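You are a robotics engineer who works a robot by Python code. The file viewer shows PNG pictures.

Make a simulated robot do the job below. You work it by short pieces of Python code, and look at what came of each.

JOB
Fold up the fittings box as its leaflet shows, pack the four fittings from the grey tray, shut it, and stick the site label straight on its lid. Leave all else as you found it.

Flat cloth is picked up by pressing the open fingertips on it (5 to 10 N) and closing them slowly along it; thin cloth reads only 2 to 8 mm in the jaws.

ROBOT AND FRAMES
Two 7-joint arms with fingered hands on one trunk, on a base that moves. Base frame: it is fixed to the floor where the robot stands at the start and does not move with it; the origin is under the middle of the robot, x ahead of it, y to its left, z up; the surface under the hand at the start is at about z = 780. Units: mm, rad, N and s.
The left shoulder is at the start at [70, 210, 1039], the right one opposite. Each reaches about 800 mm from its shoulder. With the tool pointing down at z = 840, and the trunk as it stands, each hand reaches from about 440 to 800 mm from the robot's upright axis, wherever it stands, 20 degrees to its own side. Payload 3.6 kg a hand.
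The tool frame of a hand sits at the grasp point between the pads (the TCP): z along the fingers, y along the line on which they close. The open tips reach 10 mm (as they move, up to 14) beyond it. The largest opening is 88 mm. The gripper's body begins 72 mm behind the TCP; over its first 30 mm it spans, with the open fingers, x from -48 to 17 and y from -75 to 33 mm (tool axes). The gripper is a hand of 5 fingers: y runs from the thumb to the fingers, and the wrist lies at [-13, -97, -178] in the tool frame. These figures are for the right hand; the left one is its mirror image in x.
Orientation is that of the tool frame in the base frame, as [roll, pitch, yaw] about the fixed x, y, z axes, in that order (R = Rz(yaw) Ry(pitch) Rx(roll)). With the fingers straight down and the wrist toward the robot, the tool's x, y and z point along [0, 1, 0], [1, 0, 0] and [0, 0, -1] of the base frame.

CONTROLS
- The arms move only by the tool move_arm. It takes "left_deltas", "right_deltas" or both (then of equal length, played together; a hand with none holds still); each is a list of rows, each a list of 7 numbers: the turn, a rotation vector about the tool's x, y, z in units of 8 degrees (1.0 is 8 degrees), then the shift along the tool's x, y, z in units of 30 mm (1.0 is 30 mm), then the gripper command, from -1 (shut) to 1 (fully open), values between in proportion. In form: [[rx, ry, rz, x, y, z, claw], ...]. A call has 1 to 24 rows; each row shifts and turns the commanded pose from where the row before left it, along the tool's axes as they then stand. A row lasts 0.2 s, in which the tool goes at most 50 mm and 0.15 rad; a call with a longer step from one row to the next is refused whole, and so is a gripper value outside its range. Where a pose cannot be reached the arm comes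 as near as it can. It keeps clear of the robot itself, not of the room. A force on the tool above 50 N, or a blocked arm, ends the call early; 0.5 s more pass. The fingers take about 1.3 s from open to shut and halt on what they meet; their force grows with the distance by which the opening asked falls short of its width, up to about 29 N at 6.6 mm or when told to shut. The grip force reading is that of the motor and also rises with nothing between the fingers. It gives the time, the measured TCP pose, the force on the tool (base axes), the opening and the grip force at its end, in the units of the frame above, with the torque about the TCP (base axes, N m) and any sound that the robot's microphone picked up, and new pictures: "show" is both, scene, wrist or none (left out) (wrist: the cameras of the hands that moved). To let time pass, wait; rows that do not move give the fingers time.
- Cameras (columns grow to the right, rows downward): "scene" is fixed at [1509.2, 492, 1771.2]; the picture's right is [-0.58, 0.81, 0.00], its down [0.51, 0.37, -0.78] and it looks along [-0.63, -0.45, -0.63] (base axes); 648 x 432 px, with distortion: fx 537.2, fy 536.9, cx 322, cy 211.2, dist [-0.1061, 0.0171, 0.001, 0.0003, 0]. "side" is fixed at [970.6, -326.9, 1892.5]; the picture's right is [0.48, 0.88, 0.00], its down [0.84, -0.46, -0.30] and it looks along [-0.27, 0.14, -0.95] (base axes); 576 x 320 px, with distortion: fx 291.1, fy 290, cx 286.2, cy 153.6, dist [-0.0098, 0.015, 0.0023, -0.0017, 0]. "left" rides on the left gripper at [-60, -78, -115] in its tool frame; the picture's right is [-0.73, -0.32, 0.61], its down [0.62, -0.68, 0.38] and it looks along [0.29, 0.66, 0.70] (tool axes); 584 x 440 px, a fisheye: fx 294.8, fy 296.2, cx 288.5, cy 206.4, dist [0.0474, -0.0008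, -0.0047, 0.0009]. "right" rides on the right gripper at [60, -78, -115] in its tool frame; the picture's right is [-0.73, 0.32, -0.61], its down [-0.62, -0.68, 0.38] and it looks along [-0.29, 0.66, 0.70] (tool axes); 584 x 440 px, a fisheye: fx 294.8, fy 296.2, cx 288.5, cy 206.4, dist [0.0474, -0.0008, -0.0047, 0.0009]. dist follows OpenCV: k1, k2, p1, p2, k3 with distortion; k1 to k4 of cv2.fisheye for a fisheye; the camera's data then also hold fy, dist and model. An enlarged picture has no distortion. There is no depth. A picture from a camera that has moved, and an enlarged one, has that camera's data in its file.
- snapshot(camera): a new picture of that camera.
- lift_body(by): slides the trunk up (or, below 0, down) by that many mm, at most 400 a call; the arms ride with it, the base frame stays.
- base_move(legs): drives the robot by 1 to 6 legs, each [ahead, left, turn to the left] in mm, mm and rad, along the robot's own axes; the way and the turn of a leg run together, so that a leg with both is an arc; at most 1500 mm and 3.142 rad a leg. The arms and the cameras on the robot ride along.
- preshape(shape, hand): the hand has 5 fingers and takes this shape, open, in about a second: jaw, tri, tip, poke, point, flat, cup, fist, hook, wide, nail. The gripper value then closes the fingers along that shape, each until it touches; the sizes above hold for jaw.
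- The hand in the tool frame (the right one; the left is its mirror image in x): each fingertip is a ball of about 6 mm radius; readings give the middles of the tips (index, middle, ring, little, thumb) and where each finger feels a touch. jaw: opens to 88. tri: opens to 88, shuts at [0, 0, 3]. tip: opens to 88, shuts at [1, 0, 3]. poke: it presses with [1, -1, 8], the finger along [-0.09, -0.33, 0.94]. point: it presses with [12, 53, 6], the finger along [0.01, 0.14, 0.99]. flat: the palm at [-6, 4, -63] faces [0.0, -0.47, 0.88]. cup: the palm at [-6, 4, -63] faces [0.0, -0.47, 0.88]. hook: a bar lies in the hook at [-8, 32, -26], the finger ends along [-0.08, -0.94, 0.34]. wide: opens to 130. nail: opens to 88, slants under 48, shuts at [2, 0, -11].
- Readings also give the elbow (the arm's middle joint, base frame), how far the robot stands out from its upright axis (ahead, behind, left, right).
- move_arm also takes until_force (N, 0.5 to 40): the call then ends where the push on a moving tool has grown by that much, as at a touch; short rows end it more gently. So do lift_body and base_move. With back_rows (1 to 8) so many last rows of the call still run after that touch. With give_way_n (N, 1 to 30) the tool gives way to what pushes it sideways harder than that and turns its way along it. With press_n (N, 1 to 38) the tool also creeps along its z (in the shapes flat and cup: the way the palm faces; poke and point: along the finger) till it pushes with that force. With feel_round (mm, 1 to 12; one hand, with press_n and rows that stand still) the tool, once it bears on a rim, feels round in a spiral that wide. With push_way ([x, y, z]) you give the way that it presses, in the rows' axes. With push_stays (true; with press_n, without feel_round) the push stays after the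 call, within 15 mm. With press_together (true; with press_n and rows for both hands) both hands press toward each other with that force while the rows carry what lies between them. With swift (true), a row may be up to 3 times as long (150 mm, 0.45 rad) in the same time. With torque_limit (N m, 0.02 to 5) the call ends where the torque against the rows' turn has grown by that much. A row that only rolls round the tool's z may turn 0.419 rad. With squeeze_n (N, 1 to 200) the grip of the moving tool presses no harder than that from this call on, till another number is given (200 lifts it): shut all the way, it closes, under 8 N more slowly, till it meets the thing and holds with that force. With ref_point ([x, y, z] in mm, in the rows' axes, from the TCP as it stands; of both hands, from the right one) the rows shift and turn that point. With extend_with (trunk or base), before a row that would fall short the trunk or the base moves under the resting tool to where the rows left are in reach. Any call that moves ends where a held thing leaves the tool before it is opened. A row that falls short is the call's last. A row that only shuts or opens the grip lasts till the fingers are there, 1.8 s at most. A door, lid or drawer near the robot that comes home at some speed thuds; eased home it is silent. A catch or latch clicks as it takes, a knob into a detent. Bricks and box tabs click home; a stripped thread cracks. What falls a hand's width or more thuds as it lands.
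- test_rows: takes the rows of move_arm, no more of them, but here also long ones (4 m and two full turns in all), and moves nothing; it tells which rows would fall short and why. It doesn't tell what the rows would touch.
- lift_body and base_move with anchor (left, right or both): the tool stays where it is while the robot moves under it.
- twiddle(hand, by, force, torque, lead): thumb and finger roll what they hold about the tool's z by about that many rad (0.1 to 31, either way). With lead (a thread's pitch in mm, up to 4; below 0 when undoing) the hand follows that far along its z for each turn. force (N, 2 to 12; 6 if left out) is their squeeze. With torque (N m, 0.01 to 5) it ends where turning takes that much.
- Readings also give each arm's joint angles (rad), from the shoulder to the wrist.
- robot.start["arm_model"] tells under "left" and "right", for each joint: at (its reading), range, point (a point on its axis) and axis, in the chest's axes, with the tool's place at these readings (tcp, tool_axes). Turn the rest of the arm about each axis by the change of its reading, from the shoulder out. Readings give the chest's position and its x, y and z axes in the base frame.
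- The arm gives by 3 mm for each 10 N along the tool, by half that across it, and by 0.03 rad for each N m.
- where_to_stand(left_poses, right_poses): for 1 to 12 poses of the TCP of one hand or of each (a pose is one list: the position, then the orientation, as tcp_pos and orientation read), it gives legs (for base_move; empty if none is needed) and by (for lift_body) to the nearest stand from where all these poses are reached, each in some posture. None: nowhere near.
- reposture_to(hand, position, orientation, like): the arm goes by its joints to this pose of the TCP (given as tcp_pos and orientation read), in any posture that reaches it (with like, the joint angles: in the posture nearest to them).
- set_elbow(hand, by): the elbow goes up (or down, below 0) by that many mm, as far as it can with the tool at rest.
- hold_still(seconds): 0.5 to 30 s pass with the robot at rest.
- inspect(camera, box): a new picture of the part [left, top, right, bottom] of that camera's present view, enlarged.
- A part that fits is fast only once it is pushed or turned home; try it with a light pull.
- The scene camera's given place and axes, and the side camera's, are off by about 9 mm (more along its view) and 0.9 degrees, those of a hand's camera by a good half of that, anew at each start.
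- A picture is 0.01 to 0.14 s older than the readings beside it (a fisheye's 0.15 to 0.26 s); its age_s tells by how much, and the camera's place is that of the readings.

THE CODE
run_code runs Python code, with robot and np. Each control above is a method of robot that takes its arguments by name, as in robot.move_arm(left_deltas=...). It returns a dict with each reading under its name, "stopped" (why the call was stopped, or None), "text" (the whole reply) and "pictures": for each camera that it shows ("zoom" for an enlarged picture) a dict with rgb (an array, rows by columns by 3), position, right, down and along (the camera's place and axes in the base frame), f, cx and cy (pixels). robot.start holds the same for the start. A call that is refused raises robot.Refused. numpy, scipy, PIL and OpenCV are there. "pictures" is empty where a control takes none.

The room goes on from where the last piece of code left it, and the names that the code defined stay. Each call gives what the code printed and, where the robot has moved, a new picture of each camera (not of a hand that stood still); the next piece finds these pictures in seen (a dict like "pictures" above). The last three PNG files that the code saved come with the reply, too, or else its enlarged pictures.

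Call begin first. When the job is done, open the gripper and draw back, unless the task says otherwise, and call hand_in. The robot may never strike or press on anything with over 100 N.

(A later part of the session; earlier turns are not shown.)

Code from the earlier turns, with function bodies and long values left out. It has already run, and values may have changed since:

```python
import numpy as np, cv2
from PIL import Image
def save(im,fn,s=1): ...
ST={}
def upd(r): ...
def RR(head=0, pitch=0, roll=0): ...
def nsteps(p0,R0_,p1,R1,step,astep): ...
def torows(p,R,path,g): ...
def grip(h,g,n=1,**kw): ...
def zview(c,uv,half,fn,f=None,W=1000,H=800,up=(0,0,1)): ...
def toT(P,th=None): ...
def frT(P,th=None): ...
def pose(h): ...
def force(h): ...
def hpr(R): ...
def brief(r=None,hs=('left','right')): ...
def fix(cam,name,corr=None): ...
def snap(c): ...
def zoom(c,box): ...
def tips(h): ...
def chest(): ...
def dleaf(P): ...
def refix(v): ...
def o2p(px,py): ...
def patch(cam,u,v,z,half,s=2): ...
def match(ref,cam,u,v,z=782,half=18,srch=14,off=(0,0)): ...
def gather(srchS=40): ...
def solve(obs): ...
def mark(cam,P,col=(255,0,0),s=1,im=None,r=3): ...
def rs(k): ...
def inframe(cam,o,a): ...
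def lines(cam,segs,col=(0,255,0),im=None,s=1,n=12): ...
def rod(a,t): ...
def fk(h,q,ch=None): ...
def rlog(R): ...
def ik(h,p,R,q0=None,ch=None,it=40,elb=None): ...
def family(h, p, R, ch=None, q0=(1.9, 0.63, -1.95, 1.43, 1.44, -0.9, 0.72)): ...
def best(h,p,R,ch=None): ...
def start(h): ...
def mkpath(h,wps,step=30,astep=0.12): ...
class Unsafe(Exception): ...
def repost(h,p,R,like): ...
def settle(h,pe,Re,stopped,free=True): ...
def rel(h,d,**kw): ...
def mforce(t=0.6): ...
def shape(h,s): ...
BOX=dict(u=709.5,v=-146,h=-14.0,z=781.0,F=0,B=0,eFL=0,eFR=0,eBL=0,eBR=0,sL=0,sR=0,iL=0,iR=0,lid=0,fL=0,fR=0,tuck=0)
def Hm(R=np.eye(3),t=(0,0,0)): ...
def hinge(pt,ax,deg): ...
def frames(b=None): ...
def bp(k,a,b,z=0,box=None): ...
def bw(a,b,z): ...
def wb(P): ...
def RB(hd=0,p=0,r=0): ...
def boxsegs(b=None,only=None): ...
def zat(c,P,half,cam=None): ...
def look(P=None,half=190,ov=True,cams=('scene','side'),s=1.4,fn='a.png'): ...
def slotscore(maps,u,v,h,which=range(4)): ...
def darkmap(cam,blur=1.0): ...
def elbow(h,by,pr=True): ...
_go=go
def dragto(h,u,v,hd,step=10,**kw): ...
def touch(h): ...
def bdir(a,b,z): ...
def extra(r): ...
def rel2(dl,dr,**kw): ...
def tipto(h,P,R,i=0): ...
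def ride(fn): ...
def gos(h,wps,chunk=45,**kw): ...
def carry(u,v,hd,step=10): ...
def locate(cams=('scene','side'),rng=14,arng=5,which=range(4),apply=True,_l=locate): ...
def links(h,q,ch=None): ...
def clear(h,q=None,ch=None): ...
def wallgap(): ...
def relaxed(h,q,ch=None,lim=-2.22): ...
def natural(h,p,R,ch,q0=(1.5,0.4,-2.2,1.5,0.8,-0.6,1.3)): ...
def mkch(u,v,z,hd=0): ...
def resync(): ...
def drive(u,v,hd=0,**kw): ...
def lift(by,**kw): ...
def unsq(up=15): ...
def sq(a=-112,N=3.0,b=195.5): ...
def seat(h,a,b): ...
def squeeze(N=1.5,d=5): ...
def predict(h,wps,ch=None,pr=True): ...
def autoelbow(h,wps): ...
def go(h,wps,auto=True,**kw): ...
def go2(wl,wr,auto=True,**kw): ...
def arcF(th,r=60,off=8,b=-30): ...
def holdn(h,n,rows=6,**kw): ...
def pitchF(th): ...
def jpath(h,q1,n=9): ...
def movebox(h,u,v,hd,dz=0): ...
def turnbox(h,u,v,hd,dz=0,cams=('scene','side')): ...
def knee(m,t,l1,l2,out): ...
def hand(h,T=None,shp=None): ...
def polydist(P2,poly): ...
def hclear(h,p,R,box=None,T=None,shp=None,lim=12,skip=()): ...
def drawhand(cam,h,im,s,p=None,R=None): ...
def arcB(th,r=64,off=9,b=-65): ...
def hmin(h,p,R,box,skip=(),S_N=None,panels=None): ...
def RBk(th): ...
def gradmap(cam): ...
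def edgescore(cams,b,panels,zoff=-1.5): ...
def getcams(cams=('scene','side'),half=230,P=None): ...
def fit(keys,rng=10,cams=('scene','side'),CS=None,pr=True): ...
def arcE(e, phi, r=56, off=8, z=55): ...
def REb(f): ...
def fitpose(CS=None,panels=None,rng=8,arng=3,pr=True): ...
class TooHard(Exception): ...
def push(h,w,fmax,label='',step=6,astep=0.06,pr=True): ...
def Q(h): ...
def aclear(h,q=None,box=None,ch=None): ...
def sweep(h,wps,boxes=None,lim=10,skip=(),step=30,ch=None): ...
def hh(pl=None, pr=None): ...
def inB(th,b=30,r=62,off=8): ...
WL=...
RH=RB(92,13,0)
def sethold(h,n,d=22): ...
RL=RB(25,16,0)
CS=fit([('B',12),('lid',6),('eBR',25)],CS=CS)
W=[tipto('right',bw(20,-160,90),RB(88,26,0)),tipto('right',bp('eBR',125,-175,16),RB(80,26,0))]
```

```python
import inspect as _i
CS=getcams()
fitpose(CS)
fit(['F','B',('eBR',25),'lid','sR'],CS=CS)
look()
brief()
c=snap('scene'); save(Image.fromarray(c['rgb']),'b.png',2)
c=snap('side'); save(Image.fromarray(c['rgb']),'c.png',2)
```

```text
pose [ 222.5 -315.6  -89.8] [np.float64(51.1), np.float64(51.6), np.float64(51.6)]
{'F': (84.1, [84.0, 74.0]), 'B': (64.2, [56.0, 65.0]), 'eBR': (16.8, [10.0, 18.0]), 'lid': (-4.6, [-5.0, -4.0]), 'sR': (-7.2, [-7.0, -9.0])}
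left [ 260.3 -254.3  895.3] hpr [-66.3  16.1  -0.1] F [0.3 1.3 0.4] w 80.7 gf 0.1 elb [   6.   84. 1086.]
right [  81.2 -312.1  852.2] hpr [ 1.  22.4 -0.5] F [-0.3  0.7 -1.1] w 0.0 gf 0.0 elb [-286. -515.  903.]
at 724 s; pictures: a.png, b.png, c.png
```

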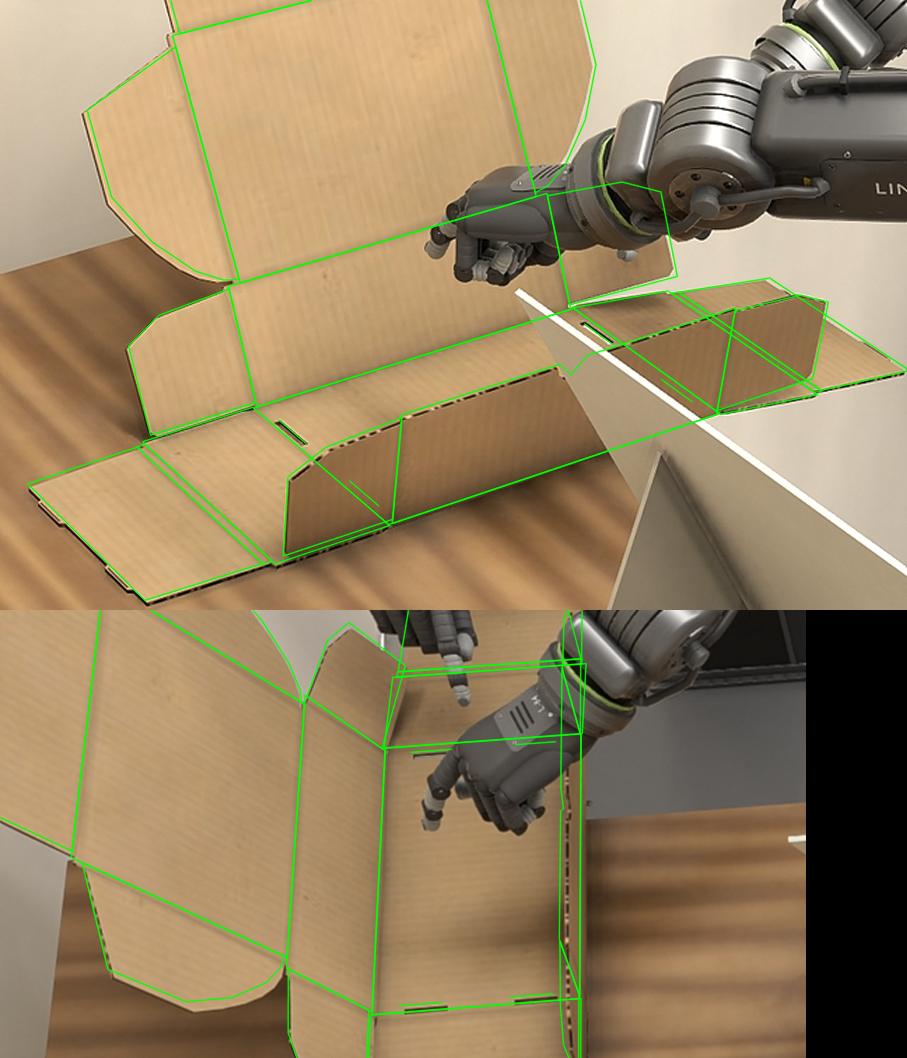

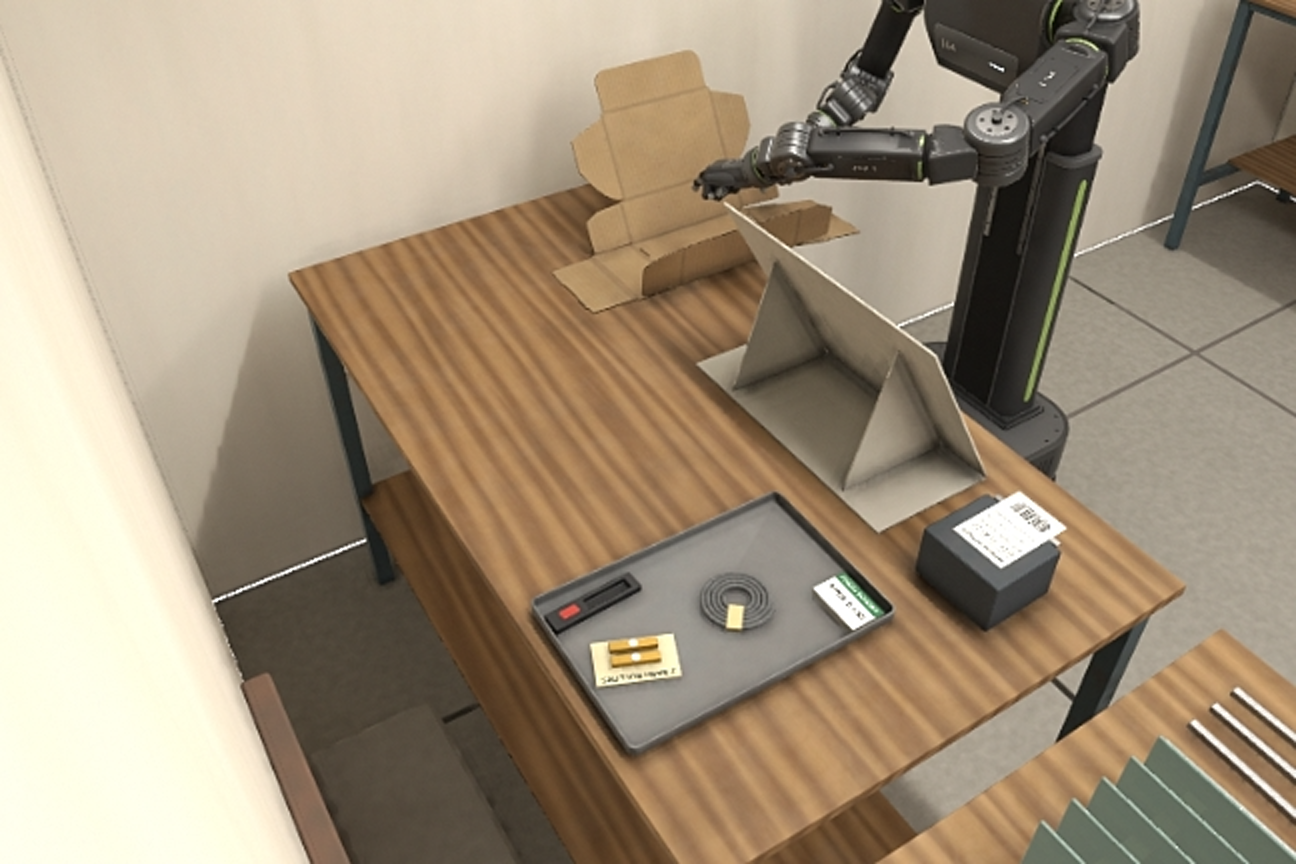

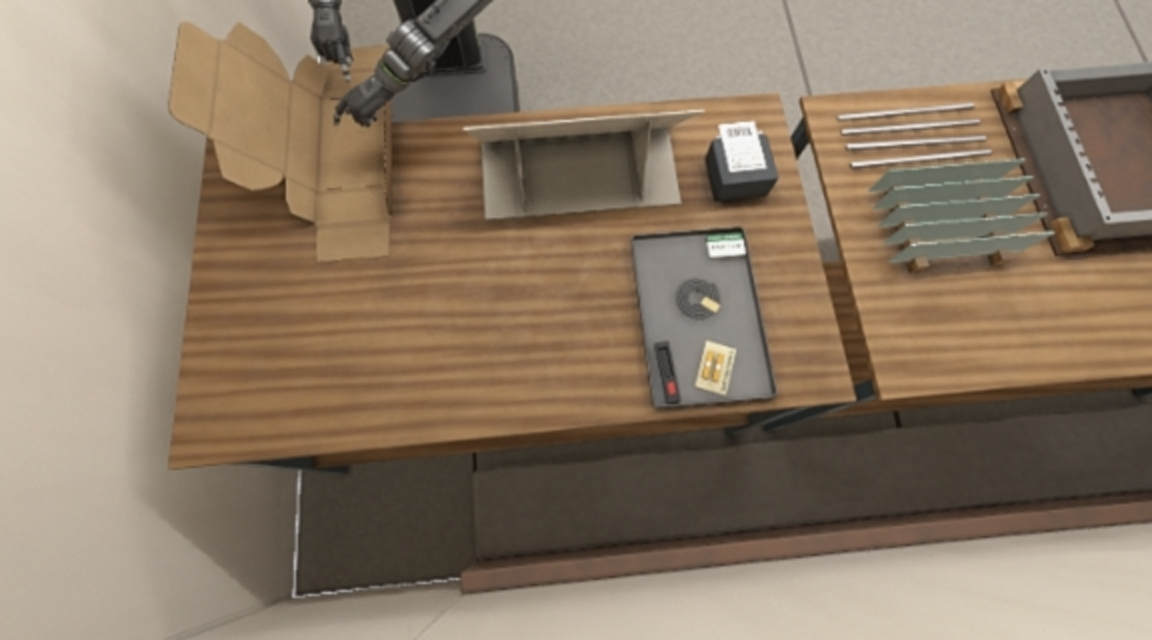

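```python
np.set_printoptions(precision=2,suppress=True,linewidth=160)
print(RR(0,0,0)); print(RR(0,25,0))
for h in ('left','right'):
    p,R=pose(h); T=np.array(tips(h)); print(h,'tips tool', (T-p)@R); print(touch(h))
H=hand('right'); print(type(H)); 
try:
    print(H if len(H)<8 else np.array([np.r_[x[0],x[1]] if len(x)==2 else x for x in H]))
except Exception as e: print(e,H)
import dis
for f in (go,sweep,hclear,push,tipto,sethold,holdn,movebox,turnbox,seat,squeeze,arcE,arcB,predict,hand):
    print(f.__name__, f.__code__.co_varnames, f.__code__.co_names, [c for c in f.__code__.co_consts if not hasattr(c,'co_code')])
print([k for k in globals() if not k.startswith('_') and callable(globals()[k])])
print(ST.keys())
```

```text
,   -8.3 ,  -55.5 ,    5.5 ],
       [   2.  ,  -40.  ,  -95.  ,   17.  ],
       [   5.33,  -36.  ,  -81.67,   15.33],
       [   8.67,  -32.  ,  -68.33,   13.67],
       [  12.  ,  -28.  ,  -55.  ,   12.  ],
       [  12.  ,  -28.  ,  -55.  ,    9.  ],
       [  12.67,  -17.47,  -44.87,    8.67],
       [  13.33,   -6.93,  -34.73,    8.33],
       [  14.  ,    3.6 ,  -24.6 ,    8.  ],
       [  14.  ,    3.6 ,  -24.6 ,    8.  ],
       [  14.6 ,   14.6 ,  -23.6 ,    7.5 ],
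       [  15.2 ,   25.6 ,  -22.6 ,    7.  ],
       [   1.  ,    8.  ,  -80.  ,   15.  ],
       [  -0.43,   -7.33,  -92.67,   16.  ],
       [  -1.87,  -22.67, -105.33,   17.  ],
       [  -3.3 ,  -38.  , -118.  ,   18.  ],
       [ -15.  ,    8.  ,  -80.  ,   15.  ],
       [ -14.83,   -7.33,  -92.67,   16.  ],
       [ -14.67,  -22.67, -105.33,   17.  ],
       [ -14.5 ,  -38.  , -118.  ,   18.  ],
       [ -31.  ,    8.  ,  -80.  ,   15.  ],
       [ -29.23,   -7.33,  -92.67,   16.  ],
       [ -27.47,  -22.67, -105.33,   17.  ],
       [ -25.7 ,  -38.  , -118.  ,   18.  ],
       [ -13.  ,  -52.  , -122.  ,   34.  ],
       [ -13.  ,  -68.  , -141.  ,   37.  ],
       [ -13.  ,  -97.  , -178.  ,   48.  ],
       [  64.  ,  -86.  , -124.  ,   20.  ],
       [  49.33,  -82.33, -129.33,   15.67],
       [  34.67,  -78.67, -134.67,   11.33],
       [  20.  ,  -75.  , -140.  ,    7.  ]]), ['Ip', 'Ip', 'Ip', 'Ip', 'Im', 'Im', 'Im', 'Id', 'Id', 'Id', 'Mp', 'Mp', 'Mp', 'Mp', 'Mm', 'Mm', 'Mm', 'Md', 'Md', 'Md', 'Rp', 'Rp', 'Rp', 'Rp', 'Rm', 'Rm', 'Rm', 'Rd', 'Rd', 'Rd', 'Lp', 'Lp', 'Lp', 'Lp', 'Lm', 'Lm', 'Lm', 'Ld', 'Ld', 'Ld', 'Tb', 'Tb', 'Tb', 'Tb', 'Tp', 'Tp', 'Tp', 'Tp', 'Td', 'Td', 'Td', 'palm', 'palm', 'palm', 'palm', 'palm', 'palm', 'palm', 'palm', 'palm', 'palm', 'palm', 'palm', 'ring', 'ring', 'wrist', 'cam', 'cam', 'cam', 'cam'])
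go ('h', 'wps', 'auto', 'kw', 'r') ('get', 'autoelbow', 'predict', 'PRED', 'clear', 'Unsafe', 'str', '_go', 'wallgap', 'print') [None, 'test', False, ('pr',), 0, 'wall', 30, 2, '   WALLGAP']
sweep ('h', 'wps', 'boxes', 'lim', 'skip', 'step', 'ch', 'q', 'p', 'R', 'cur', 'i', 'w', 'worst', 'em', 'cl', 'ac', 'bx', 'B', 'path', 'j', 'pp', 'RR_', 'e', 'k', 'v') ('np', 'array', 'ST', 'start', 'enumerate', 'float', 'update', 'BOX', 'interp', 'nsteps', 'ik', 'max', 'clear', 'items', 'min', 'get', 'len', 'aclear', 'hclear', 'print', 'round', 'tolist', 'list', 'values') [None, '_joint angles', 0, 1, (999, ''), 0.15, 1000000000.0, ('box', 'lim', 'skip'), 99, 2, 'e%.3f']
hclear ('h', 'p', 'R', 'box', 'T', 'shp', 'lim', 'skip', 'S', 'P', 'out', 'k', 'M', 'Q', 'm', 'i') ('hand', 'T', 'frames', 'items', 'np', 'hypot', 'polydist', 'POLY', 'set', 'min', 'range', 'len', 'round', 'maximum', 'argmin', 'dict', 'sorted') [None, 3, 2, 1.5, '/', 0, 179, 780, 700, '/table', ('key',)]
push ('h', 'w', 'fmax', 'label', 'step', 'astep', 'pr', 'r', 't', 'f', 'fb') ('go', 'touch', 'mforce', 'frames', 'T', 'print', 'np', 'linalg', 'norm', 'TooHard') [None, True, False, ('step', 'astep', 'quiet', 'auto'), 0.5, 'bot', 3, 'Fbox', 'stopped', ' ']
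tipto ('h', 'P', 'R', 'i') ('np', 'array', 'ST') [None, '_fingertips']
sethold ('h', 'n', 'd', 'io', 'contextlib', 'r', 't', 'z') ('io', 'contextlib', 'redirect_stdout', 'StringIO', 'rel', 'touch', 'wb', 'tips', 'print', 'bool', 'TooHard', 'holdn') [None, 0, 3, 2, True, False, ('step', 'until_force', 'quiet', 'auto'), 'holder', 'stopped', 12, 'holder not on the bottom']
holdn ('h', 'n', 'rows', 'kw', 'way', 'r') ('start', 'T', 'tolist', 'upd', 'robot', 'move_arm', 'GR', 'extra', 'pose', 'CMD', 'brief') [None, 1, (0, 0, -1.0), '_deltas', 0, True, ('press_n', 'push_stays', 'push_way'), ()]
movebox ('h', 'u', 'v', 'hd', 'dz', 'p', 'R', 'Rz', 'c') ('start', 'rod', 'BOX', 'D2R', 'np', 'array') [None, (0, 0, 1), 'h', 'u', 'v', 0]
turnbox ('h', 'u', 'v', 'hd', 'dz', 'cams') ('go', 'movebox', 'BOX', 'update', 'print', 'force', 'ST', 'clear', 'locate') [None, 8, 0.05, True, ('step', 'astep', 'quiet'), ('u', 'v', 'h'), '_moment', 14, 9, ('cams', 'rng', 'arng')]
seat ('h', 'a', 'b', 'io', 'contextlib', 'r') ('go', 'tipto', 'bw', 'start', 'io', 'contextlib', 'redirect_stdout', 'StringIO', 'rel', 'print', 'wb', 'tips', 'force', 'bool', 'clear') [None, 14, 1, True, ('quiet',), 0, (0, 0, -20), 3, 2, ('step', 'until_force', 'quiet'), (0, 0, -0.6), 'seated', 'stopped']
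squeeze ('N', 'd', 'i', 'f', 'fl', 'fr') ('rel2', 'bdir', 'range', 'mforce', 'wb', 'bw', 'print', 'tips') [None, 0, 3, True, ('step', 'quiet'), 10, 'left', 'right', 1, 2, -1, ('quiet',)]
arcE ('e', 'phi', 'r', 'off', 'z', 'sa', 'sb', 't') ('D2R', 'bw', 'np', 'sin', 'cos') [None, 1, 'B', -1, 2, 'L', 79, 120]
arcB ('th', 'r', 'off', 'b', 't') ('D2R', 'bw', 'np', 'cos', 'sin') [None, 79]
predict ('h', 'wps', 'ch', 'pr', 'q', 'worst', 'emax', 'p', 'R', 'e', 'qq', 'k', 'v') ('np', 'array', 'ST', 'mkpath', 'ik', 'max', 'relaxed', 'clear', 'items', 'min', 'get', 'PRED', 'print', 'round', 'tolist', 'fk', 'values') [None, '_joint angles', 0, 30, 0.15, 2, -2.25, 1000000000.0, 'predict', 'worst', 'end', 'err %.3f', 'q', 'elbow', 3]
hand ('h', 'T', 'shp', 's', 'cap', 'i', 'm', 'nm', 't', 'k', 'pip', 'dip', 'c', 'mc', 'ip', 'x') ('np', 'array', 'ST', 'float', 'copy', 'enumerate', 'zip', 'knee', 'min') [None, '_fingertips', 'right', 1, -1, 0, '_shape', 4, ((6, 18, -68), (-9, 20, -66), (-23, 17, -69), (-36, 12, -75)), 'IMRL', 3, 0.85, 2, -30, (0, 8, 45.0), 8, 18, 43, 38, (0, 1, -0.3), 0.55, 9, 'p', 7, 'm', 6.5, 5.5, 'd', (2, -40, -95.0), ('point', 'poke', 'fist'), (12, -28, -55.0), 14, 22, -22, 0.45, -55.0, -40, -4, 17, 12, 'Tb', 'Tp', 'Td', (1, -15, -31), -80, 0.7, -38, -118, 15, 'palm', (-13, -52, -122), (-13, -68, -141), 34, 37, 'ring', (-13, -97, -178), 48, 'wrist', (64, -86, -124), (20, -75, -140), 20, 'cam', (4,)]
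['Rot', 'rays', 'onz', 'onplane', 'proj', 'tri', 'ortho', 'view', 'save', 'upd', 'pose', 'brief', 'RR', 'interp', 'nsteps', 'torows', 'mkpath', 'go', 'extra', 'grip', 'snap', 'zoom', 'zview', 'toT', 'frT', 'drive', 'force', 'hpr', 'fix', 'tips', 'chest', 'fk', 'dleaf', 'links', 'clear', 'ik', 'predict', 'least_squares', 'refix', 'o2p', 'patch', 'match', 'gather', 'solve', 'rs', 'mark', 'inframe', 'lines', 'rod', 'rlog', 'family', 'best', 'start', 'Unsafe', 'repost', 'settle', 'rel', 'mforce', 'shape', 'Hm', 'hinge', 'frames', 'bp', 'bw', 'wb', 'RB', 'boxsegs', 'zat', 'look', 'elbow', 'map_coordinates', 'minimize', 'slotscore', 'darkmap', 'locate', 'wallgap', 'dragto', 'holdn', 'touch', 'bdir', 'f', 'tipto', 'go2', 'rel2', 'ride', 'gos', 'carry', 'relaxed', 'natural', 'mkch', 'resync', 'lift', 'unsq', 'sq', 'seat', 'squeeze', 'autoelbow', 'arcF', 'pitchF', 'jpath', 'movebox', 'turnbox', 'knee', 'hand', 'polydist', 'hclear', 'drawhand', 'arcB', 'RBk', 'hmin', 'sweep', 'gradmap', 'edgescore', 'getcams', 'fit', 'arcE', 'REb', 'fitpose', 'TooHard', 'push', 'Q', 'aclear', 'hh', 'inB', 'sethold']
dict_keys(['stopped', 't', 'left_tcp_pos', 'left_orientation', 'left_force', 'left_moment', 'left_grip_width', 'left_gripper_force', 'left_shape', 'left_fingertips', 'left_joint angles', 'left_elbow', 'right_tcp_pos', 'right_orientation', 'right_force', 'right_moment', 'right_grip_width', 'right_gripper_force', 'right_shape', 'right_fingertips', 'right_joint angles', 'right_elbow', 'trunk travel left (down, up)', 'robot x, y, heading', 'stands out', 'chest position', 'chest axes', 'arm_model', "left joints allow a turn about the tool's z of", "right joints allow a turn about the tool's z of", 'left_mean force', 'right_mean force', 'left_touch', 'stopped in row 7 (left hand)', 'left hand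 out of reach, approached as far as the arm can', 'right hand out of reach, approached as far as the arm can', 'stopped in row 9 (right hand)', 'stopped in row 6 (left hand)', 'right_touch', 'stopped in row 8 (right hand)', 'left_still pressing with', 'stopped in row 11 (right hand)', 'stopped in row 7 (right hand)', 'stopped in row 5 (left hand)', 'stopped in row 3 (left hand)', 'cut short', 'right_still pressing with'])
at 724 s; pictures: none, as the robot has not moved
```

```python
print(RR(0,0,0)); print(RR(0,25,0)); print(RR(0,25,30))
for h in ('left','right'):
    p,R=pose(h); T=np.array(tips(h)); print(h,'tips tool', ((T-p)@R).round(0).tolist())
S,N=hand('right')
for nm in dict.fromkeys(N):
    idx=[i for i,n in enumerate(N) if n==nm]; print(nm,S[idx[0]].round(0),S[idx[-1]].round(0))
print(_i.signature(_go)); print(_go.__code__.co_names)
print(ST['trunk travel left (down, up)'],ST['robot x, y, heading'],ST['chest position'],ST['stands out'])
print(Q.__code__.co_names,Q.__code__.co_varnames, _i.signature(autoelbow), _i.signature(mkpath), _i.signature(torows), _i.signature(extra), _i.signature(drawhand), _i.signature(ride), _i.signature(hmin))
for k,v in robot.start['arm_model']['right'].items(): print(k, v if k not in ('joints',) else [j['range'] for j in v])
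```

```text
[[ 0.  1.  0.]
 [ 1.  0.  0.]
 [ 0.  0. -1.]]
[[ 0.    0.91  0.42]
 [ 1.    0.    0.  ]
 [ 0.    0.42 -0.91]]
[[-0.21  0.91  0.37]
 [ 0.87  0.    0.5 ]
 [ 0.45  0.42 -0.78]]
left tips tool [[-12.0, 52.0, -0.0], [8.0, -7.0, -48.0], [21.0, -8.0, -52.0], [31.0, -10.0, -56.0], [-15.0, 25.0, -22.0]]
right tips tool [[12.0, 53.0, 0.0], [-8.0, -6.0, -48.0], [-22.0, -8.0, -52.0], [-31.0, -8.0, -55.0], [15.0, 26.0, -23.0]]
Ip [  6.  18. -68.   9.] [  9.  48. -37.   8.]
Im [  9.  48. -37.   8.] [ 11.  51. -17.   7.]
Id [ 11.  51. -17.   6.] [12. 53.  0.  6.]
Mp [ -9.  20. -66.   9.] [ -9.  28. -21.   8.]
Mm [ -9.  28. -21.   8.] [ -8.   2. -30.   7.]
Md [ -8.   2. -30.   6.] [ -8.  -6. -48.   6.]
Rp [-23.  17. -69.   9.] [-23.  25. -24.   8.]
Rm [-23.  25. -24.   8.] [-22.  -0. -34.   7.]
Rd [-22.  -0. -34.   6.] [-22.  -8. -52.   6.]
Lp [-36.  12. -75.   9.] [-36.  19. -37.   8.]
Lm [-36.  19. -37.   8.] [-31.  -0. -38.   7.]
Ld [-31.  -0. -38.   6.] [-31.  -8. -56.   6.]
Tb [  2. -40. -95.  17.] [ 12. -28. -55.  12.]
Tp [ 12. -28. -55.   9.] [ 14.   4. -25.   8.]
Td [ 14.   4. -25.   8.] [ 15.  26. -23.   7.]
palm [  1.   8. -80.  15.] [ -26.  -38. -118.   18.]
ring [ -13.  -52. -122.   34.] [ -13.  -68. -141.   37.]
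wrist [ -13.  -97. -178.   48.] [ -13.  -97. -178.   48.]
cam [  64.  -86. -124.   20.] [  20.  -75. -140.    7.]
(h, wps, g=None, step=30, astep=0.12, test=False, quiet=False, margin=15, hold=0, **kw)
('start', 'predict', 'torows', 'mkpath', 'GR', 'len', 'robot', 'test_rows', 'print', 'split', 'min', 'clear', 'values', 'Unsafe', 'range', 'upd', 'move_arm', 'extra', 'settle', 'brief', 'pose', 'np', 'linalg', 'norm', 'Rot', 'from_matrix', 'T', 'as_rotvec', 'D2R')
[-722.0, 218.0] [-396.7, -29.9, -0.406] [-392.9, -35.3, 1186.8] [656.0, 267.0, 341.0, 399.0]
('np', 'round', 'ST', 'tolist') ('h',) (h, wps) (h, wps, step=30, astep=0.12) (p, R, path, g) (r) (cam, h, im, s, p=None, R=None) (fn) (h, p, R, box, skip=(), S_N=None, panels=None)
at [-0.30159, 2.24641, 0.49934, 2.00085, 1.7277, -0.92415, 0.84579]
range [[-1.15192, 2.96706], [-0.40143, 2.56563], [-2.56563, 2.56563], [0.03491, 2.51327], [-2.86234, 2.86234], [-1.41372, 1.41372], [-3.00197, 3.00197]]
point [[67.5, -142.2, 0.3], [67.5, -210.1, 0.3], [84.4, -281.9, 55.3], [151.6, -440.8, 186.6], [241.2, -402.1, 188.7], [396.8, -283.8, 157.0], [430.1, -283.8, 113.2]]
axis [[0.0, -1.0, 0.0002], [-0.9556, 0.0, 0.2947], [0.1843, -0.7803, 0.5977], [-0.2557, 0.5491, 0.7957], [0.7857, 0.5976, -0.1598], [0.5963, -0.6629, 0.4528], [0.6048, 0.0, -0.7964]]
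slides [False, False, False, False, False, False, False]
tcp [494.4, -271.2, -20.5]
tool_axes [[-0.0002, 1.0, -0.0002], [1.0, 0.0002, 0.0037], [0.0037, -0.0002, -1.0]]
at 724 s; pictures: none, as the robot has not moved
```

```python
resync()
rel2((0,0,30),(0,0,35),quiet=True)
drive(-410,-135,0)
brief(); print(Q('left'),Q('right'),clear('left'),clear('right'),wallgap())
W=[tipto('left',bw(0,0,140),RB(25,5,0)),tipto('left',bw(0,0,20),RB(25,-10,0))]
sweep('left',W)
```

```text
base T [-409.88 -134.88] hd 0.2 None {'leaf': 163, 'wall': 506, 'table': 210} {'leaf': 317, 'wall': 192, 'table': 292} 212
left [ 199.93 -200.86  925.5 ] hpr [-66.38  16.08  -0.06] F [-0.28  0.64 -0.3 ] w 80.7 gf 0.1 elb [ -51.  145. 1100.]
right [  22.78 -258.72  887.9 ] hpr [ 0.89 22.15 -0.37] F [-0.02  0.54 -0.9 ] w 0.0 gf 0.0 elb [-332. -457.  902.]
[1.26, 0.32, -1.44, 1.22, 1.65, -0.63, -0.47] [-0.06, 0.42, -0.56, 2.39, -0.33, -1.28, 0.7] {'leaf': 163, 'wall': 506, 'table': 210} {'leaf': 317, 'wall': 192, 'table': 292} 212
0 [1.35, -0.02, -1.51, 0.83, 1.63, -0.78, -0.41] e0.000 [169, 443, 210] (188, 'F') {}
1 [1.2, -0.29, -1.51, 0.28, 1.59, -0.89, -0.64] e0.144 [167, 442, 116] (96, 'F') {}
at 727 s; pictures: scene, right, left, side
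```

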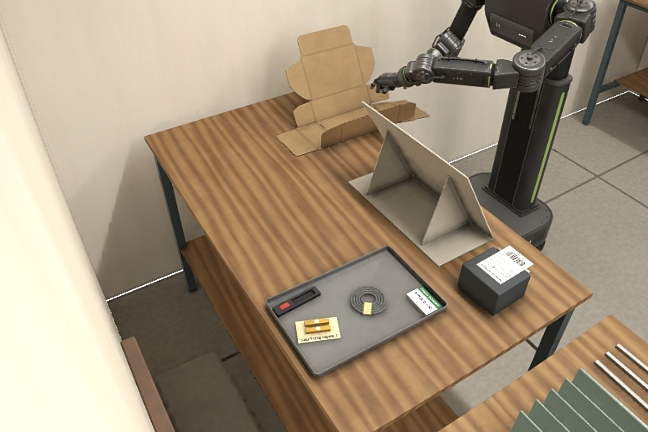

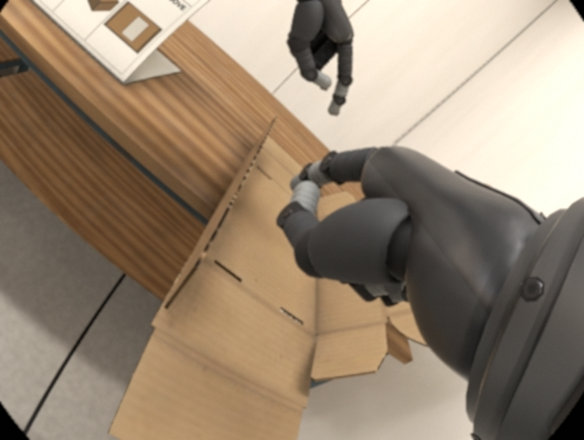

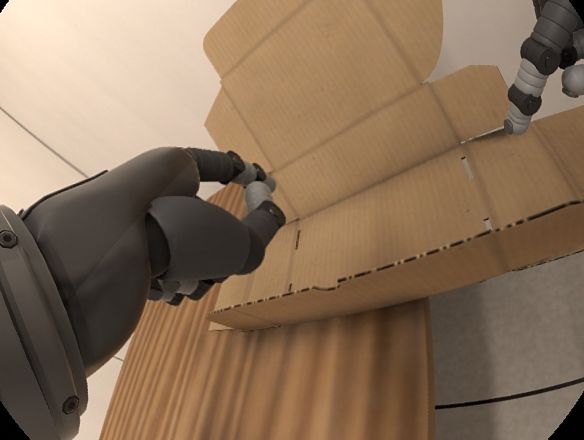

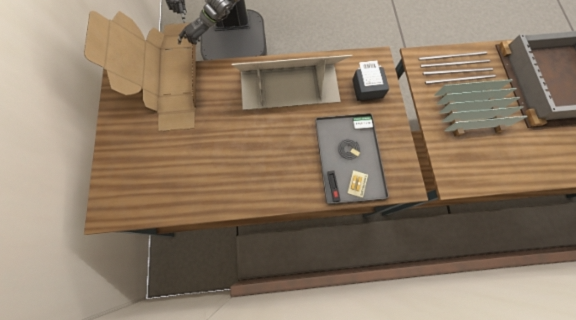

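```python
for (u,v,z) in [(-380,-145,1187),(-380,-145,1150),(-360,-145,1187),(-400,-145,1187)]:
  ch=mkch(u,v,z)
  for hd,pt in [(25,-10),(38,-5),(38,5)]:
    p,R=tipto('left',bw(-5,0,7),RB(hd,pt,0))
    q,e=ik('left',p,R,np.array(ST['left_joint angles']),ch=ch,it=80)
    b=dict(BOX); b['B']=124; b['eBR']=0
    print((u,v,z),hd,pt,np.round(q,2),'%.3f'%e,hclear('left',p,R,box=b,lim=25,skip=('bot',)),aclear('left',q,b,ch))
  for P,R in [(bp('eBR',125,-175,16),RB(84,26,0)),(arcB(120,58,9,-68),RB(108,26,12))]:
    p,R=tipto('right',P,R); q,e=ik('right',p,R,np.array(ST['right_joint angles']),ch=ch,it=80); print('    R',np.round(q,2),'%.3f'%e,clear('right',q,ch))
```

```text
(-380, -145, 1187) 25 -10 [ 1.19 -0.35 -1.56  0.19  1.68 -0.87 -0.71] 0.001 {'Id/bot': 2, 'Id/table': 4, 'Tb/F': 6, 'Tp/F': 10, 'Ld/F': 11, 'Lm/F': 12, 'Rd/F': 16, 'Im/bot': 17, 'Rm/F': 17, 'wrist/tuck': 18, 'Md/F': 21, 'Mm/F': 22, 'Mm/bot': 24, 'Mp/bot': 24, 'palm/F': 24} (19, 'tuck')
(-380, -145, 1187) 38 -5 [ 1.21 -0.08 -1.72  0.8   1.36 -0.69  0.04] 0.000 {'Id/bot': 2, 'Ld/F': 4, 'Id/table': 4, 'Tb/F': 5, 'Lm/F': 6, 'Rd/F': 11, 'Tp/F': 13, 'Rm/F': 13, 'palm/F': 14, 'Im/bot': 17, 'Lp/F': 17, 'Md/F': 19, 'Mm/F': 21, 'Mm/bot': 22, 'Mp/bot': 22, 'Td/bot': 24, 'ring/F': 24, 'Rp/bot': 25, 'Rm/bot': 25} (28, 'tuck')
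(-380, -145, 1187) 38 5 [ 1.16  0.03 -1.71  0.96  1.17 -0.49  0.19] 0.000 {'Tb/F': -12, 'Ld/F': -4, 'palm/F': -1, 'Lm/F': 0, 'Id/bot': 2, 'Rd/F': 3, 'Tp/F': 4, 'Id/table': 4, 'Lp/F': 7, 'Rm/F': 7, 'ring/F': 11, 'Md/F': 12, 'Mm/F': 16, 'Mm/bot': 17, 'Im/bot': 17, 'Mp/bot': 17, 'Tp/bot': 18, 'Td/bot': 18, 'Rp/F': 18, 'Rp/bot': 20, 'Rm/bot': 20, 'cam/F': 21, 'cam/eFR': 22} (62, 'F')
    R [-0.53  0.67 -0.24  2.3  -0.49 -0.8   1.08] 0.000 {'leaf': 415, 'wall': 110, 'table': 270}
    R [ 0.12  1.09 -0.67  1.82  0.59 -0.13  0.58] 0.000 {'leaf': 369, 'wall': 43, 'table': 153}
(-380, -145, 1150) 25 -10 [ 1.28 -0.18 -1.62  0.57  1.61 -0.9  -0.44] 0.001 {'Id/bot': 2, 'Id/table': 4, 'Tb/F': 6, 'Tp/F': 10, 'Ld/F': 11, 'Lm/F': 12, 'Rd/F': 16, 'Im/bot': 17, 'Rm/F': 17, 'wrist/tuck': 18, 'Md/F': 21, 'Mm/F': 22, 'Mm/bot': 24, 'Mp/bot': 24, 'palm/F': 24} (19, 'tuck')
(-380, -145, 1150) 38 -5 [ 1.29 -0.03 -1.71  0.93  1.35 -0.74  0.13] 0.000 {'Id/bot': 2, 'Ld/F': 4, 'Id/table': 4, 'Tb/F': 5, 'Lm/F': 6, 'Rd/F': 11, 'Tp/F': 13, 'Rm/F': 13, 'palm/F': 14, 'Im/bot': 17, 'Lp/F': 17, 'Md/F': 19, 'Mm/F': 21, 'Mm/bot': 22, 'Mp/bot': 22, 'Td/bot': 24, 'ring/F': 24, 'Rp/bot': 25, 'Rm/bot': 25} (28, 'tuck')
(-380, -145, 1150) 38 5 [ 1.23  0.08 -1.7   1.08  1.14 -0.56  0.28] 0.000 {'Tb/F': -12, 'Ld/F': -4, 'palm/F': -1, 'Lm/F': 0, 'Id/bot': 2, 'Rd/F': 3, 'Tp/F': 4, 'Id/table': 4, 'Lp/F': 7, 'Rm/F': 7, 'ring/F': 11, 'Md/F': 12, 'Mm/F': 16, 'Mm/bot': 17, 'Im/bot': 17, 'Mp/bot': 17, 'Tp/bot': 18, 'Td/bot': 18, 'Rp/F': 18, 'Rp/bot': 20, 'Rm/bot': 20, 'cam/F': 21, 'cam/eFR': 22} (62, 'F')
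    R [-0.53  0.72 -0.2   2.42 -0.39 -0.9   1.02] 0.001 {'leaf': 415, 'wall': 98, 'table': 270}
    R [ 0.08  1.14 -0.57  1.92  0.7  -0.22  0.52] 0.001 {'leaf': 369, 'wall': 35, 'table': 154}
(-360, -145, 1187) 25 -10 [ 1.22 -0.14 -1.67  0.66  1.56 -0.82 -0.37] 0.000 {'Id/bot': 2, 'Id/table': 4, 'Tb/F': 6, 'Tp/F': 10, 'Ld/F': 11, 'Lm/F': 12, 'Rd/F': 16, 'Im/bot': 17, 'Rm/F': 17, 'wrist/tuck': 18, 'Md/F': 21, 'Mm/F': 22, 'Mm/bot': 24, 'Mp/bot': 24, 'palm/F': 24} (19, 'tuck')
(-360, -145, 1187) 38 -5 [ 1.22 -0.02 -1.75  0.96  1.26 -0.69  0.21] 0.000 {'Id/bot': 2, 'Ld/F': 4, 'Id/table': 4, 'Tb/F': 5, 'Lm/F': 6, 'Rd/F': 11, 'Tp/F': 13, 'Rm/F': 13, 'palm/F': 14, 'Im/bot': 17, 'Lp/F': 17, 'Md/F': 19, 'Mm/F': 21, 'Mm/bot': 22, 'Mp/bot': 22, 'Td/bot': 24, 'ring/F': 24, 'Rp/bot': 25, 'Rm/bot': 25} (28, 'tuck')
(-360, -145, 1187) 38 5 [ 1.15  0.08 -1.71  1.09  1.01 -0.52  0.35] 0.000 {'Tb/F': -12, 'Ld/F': -4, 'palm/F': -1, 'Lm/F': 0, 'Id/bot': 2, 'Rd/F': 3, 'Tp/F': 4, 'Id/table': 4, 'Lp/F': 7, 'Rm/F': 7, 'ring/F': 11, 'Md/F': 12, 'Mm/F': 16, 'Mm/bot': 17, 'Im/bot': 17, 'Mp/bot': 17, 'Tp/bot': 18, 'Td/bot': 18, 'Rp/F': 18, 'Rp/bot': 20, 'Rm/bot': 20, 'cam/F': 21, 'cam/eFR': 22} (62, 'F')
    R [-0.62  0.67 -0.22  2.33 -0.55 -0.78  1.12] 0.000 {'leaf': 415, 'wall': 109, 'table': 270}
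    R [-0.01  1.1  -0.57  1.88  0.5  -0.14  0.65] 0.001 {'leaf': 369, 'wall': 40, 'table': 154}
(-400, -145, 1187) 25 -10 [ 1.18 -0.29 -1.53  0.28  1.61 -0.88 -0.67] 0.086 {'Id/bot': 2, 'Id/table': 4, 'Tb/F': 6, 'Tp/F': 10, 'Ld/F': 11, 'Lm/F': 12, 'Rd/F': 16, 'Im/bot': 17, 'Rm/F': 17, 'wrist/tuck': 18, 'Md/F': 21, 'Mm/F': 22, 'Mm/bot': 24, 'Mp/bot': 24, 'palm/F': 24} (32, 'tuck')
(-400, -145, 1187) 38 -5 [ 1.19 -0.17 -1.66  0.58  1.48 -0.7  -0.16] 0.000 {'Id/bot': 2, 'Ld/F': 4, 'Id/table': 4, 'Tb/F': 5, 'Lm/F': 6, 'Rd/F': 11, 'Tp/F': 13, 'Rm/F': 13, 'palm/F': 14, 'Im/bot': 17, 'Lp/F': 17, 'Md/F': 19, 'Mm/F': 21, 'Mm/bot': 22, 'Mp/bot': 22, 'Td/bot': 24, 'ring/F': 24, 'Rp/bot': 25, 'Rm/bot': 25} (28, 'tuck')
(-400, -145, 1187) 38 5 [ 1.15 -0.03 -1.68  0.8   1.34 -0.49 -0.02] 0.001 {'Tb/F': -12, 'Ld/F': -4, 'palm/F': -1, 'Lm/F': 0, 'Id/bot': 2, 'Rd/F': 3, 'Tp/F': 4, 'Id/table': 4, 'Lp/F': 7, 'Rm/F': 7, 'ring/F': 11, 'Md/F': 12, 'Mm/F': 16, 'Mm/bot': 17, 'Im/bot': 17, 'Mp/bot': 17, 'Tp/bot': 18, 'Td/bot': 18, 'Rp/F': 18, 'Rp/bot': 20, 'Rm/bot': 20, 'cam/F': 21, 'cam/eFR': 22} (62, 'F')
    R [-0.45  0.66 -0.25  2.26 -0.43 -0.81  1.03] 0.000 {'leaf': 415, 'wall': 113, 'table': 270}
    R [ 0.25  1.08 -0.78  1.75  0.69 -0.13  0.52] 0.000 {'leaf': 369, 'wall': 47, 'table': 153}
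at 727 s; pictures: none, as the robot has not moved
```

```python
drive(-365,-135,0)
W=[tipto('left',bw(3,-5,140),RB(30,0,0)),tipto('left',bw(3,-5,20),RB(30,-10,0))]
sweep('left',W)
go('left',W,quiet=True)
sethold('left',18)
def bx(**k):
    d=dict(k); return d
W=[tipto('right',bw(20,-165,100),RB(88,24,0)),tipto('right',bp('eBR',125,-175,18),RB(84,26,0))]
sweep('right',W)
```

```text
base T [-365.04 -134.6 ] hd -0.1 None {'leaf': 129, 'wall': 505, 'table': 210} {'leaf': 290, 'wall': 192, 'table': 260} 212
0 [1.43, 0.07, -1.65, 1.17, 1.42, -0.79, 0.09] e0.001 [154, 439, 216] (196, 'F') {}
1 [1.25, -0.17, -1.69, 0.7, 1.5, -0.82, -0.18] e0.000 [189, 433, 124] (96, 'F') {}
holder left [ 4.14 -4.98  5.78] {'I': [4.1, -3.0, -0.5]} True
left [ 203.13 -269.63  795.9 ] hpr [-60.4   -8.11  -0.52] F [-3.81  4.23 19.5 ] w 0.0 gf 0.1 elb [ -18.   -6. 1073.]
0 [-0.48, 0.7, -0.29, 2.49, -0.36, -0.99, 0.93] e0.000 [311, 115, 263] (173, 'eFR') {}
1 [-0.61, 0.66, -0.18, 2.32, -0.5, -0.76, 1.08] e0.000 [392, 114, 270] (150, 'iR') {'Mm/eBR': 0, 'Mp/eBR': 0}
at 734 s; pictures: scene, right, left, side
```

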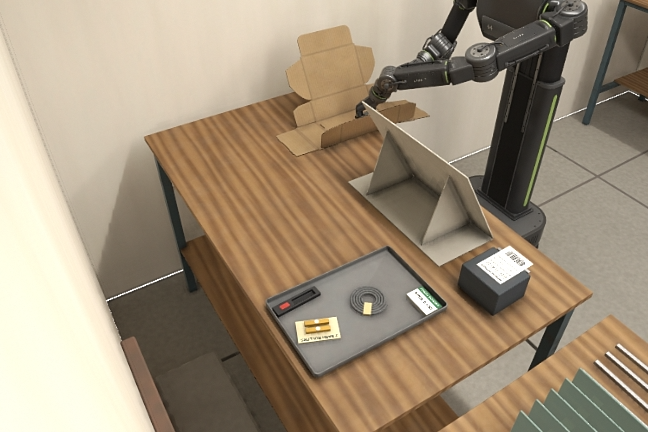

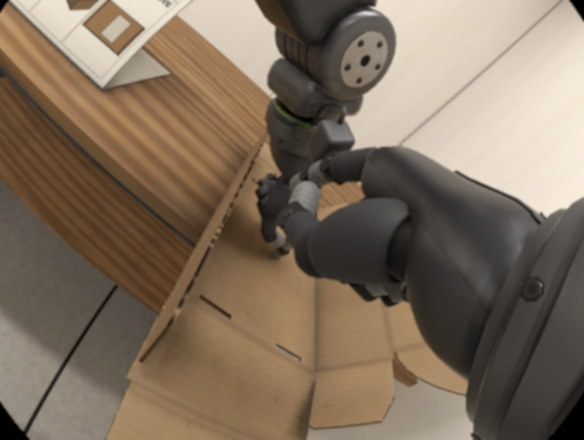

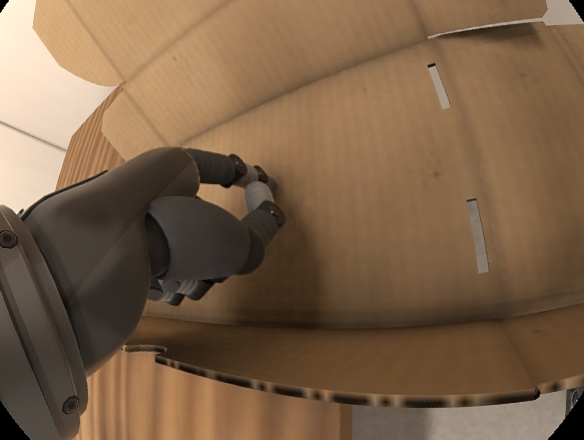

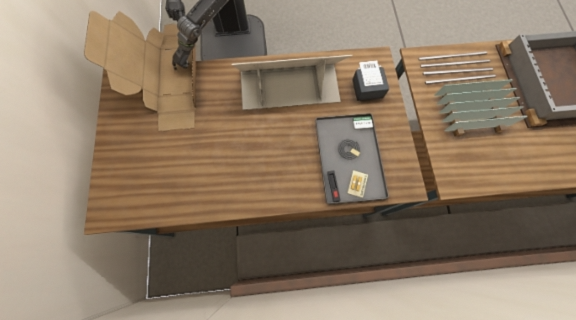

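```python
R_=RB(82,26,0)
W=[tipto('right',bw(30,-160,95),RB(88,24,0)),tipto('right',bp('eBR',125,-183,18),R_)]
sweep('right',W)
go('right',W,quiet=True)
for e in (12,0,-9):
    b=dict(BOX); b['eBR']=e
    push('right',[tipto('right',bp('eBR',125,-183,8,b),R_)],6,'e%d'%e)
go('right',[tipto('right',bp('eBR',125,-200,25),R_),tipto('right',bp('eBR',125,-235,25),R_)],quiet=True,step=12)
CS=getcams(); fit(['B',('eBR',25)],CS=CS); look(); print(Q('right'))
```

```text
0 [-0.49, 0.71, -0.26, 2.46, -0.33, -0.95, 0.94] e0.000 [311, 110, 262] (172, 'eFR') {}
1 [-0.64, 0.62, -0.18, 2.34, -0.54, -0.79, 1.07] e0.000 [400, 119, 278] (154, 'iR') {'Mm/eBR': 8, 'Mp/eBR': 8}
Traceback (most recent call last):
  File "code110", line 7, in <module>
    push('right',[tipto('right',bp('eBR',125,-183,8,b),R_)],6,'e%d'%e)
    ~~~~^^^^^^^^^^^^^^^^^^^^^^^^^^^^^^^^^^^^^^^^^^^^^^^^^^^^^^^^^^^^^^
ValueError: not enough values to unpack (expected 2, got 1)
at 737 s; pictures: scene, right, side
```

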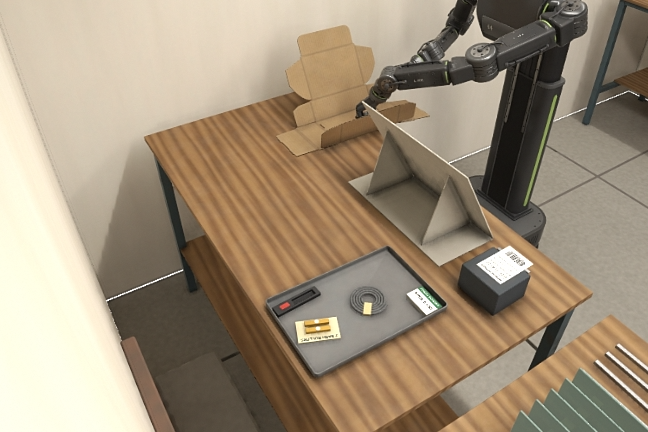

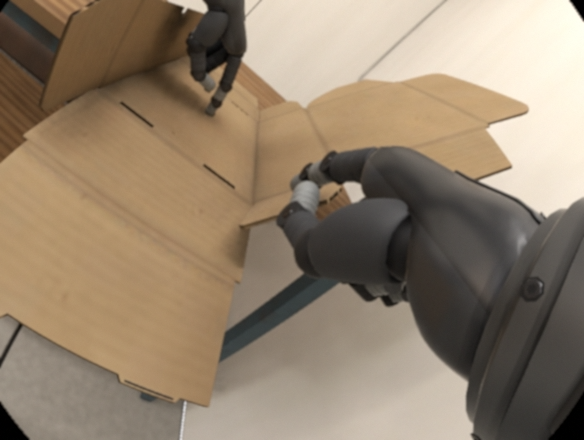

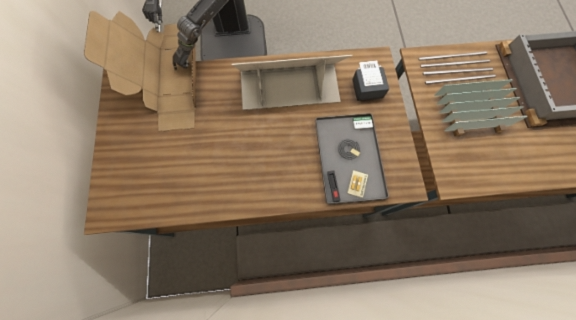

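```python
for e in (12,0,-9):
    b=dict(BOX); b['eBR']=e
    push('right',tipto('right',bp('eBR',125,-183,8,b),R_),6,'e%d'%e)
P1=bp('eBR',125,-183,20); 
go('right',[tipto('right',P1,R_),tipto('right',P1+[-40,0,0],R_)],quiet=True,step=12)
CS=getcams(); fit(['B',('eBR',25)],CS=CS); look(); print(Q('right'))
```

```text
e12 Fbox [-0.26 -0.01  0.34] {}
e0 Fbox [-0.69  0.24  0.2 ] {'I': [95.5, -184.8, 43.7]}
e-9 Fbox [-0.7   0.11  0.28] {'I': [106.6, -183.5, 36.3]}
{'B': (63.0, [65.0, 62.0]), 'eBR': (-0.5, [-7.0, -0.0])}
[-0.81, 0.57, -0.14, 2.41, -0.65, -0.73, 1.11]
at 744 s; pictures: scene, right, left, side, a.png
```

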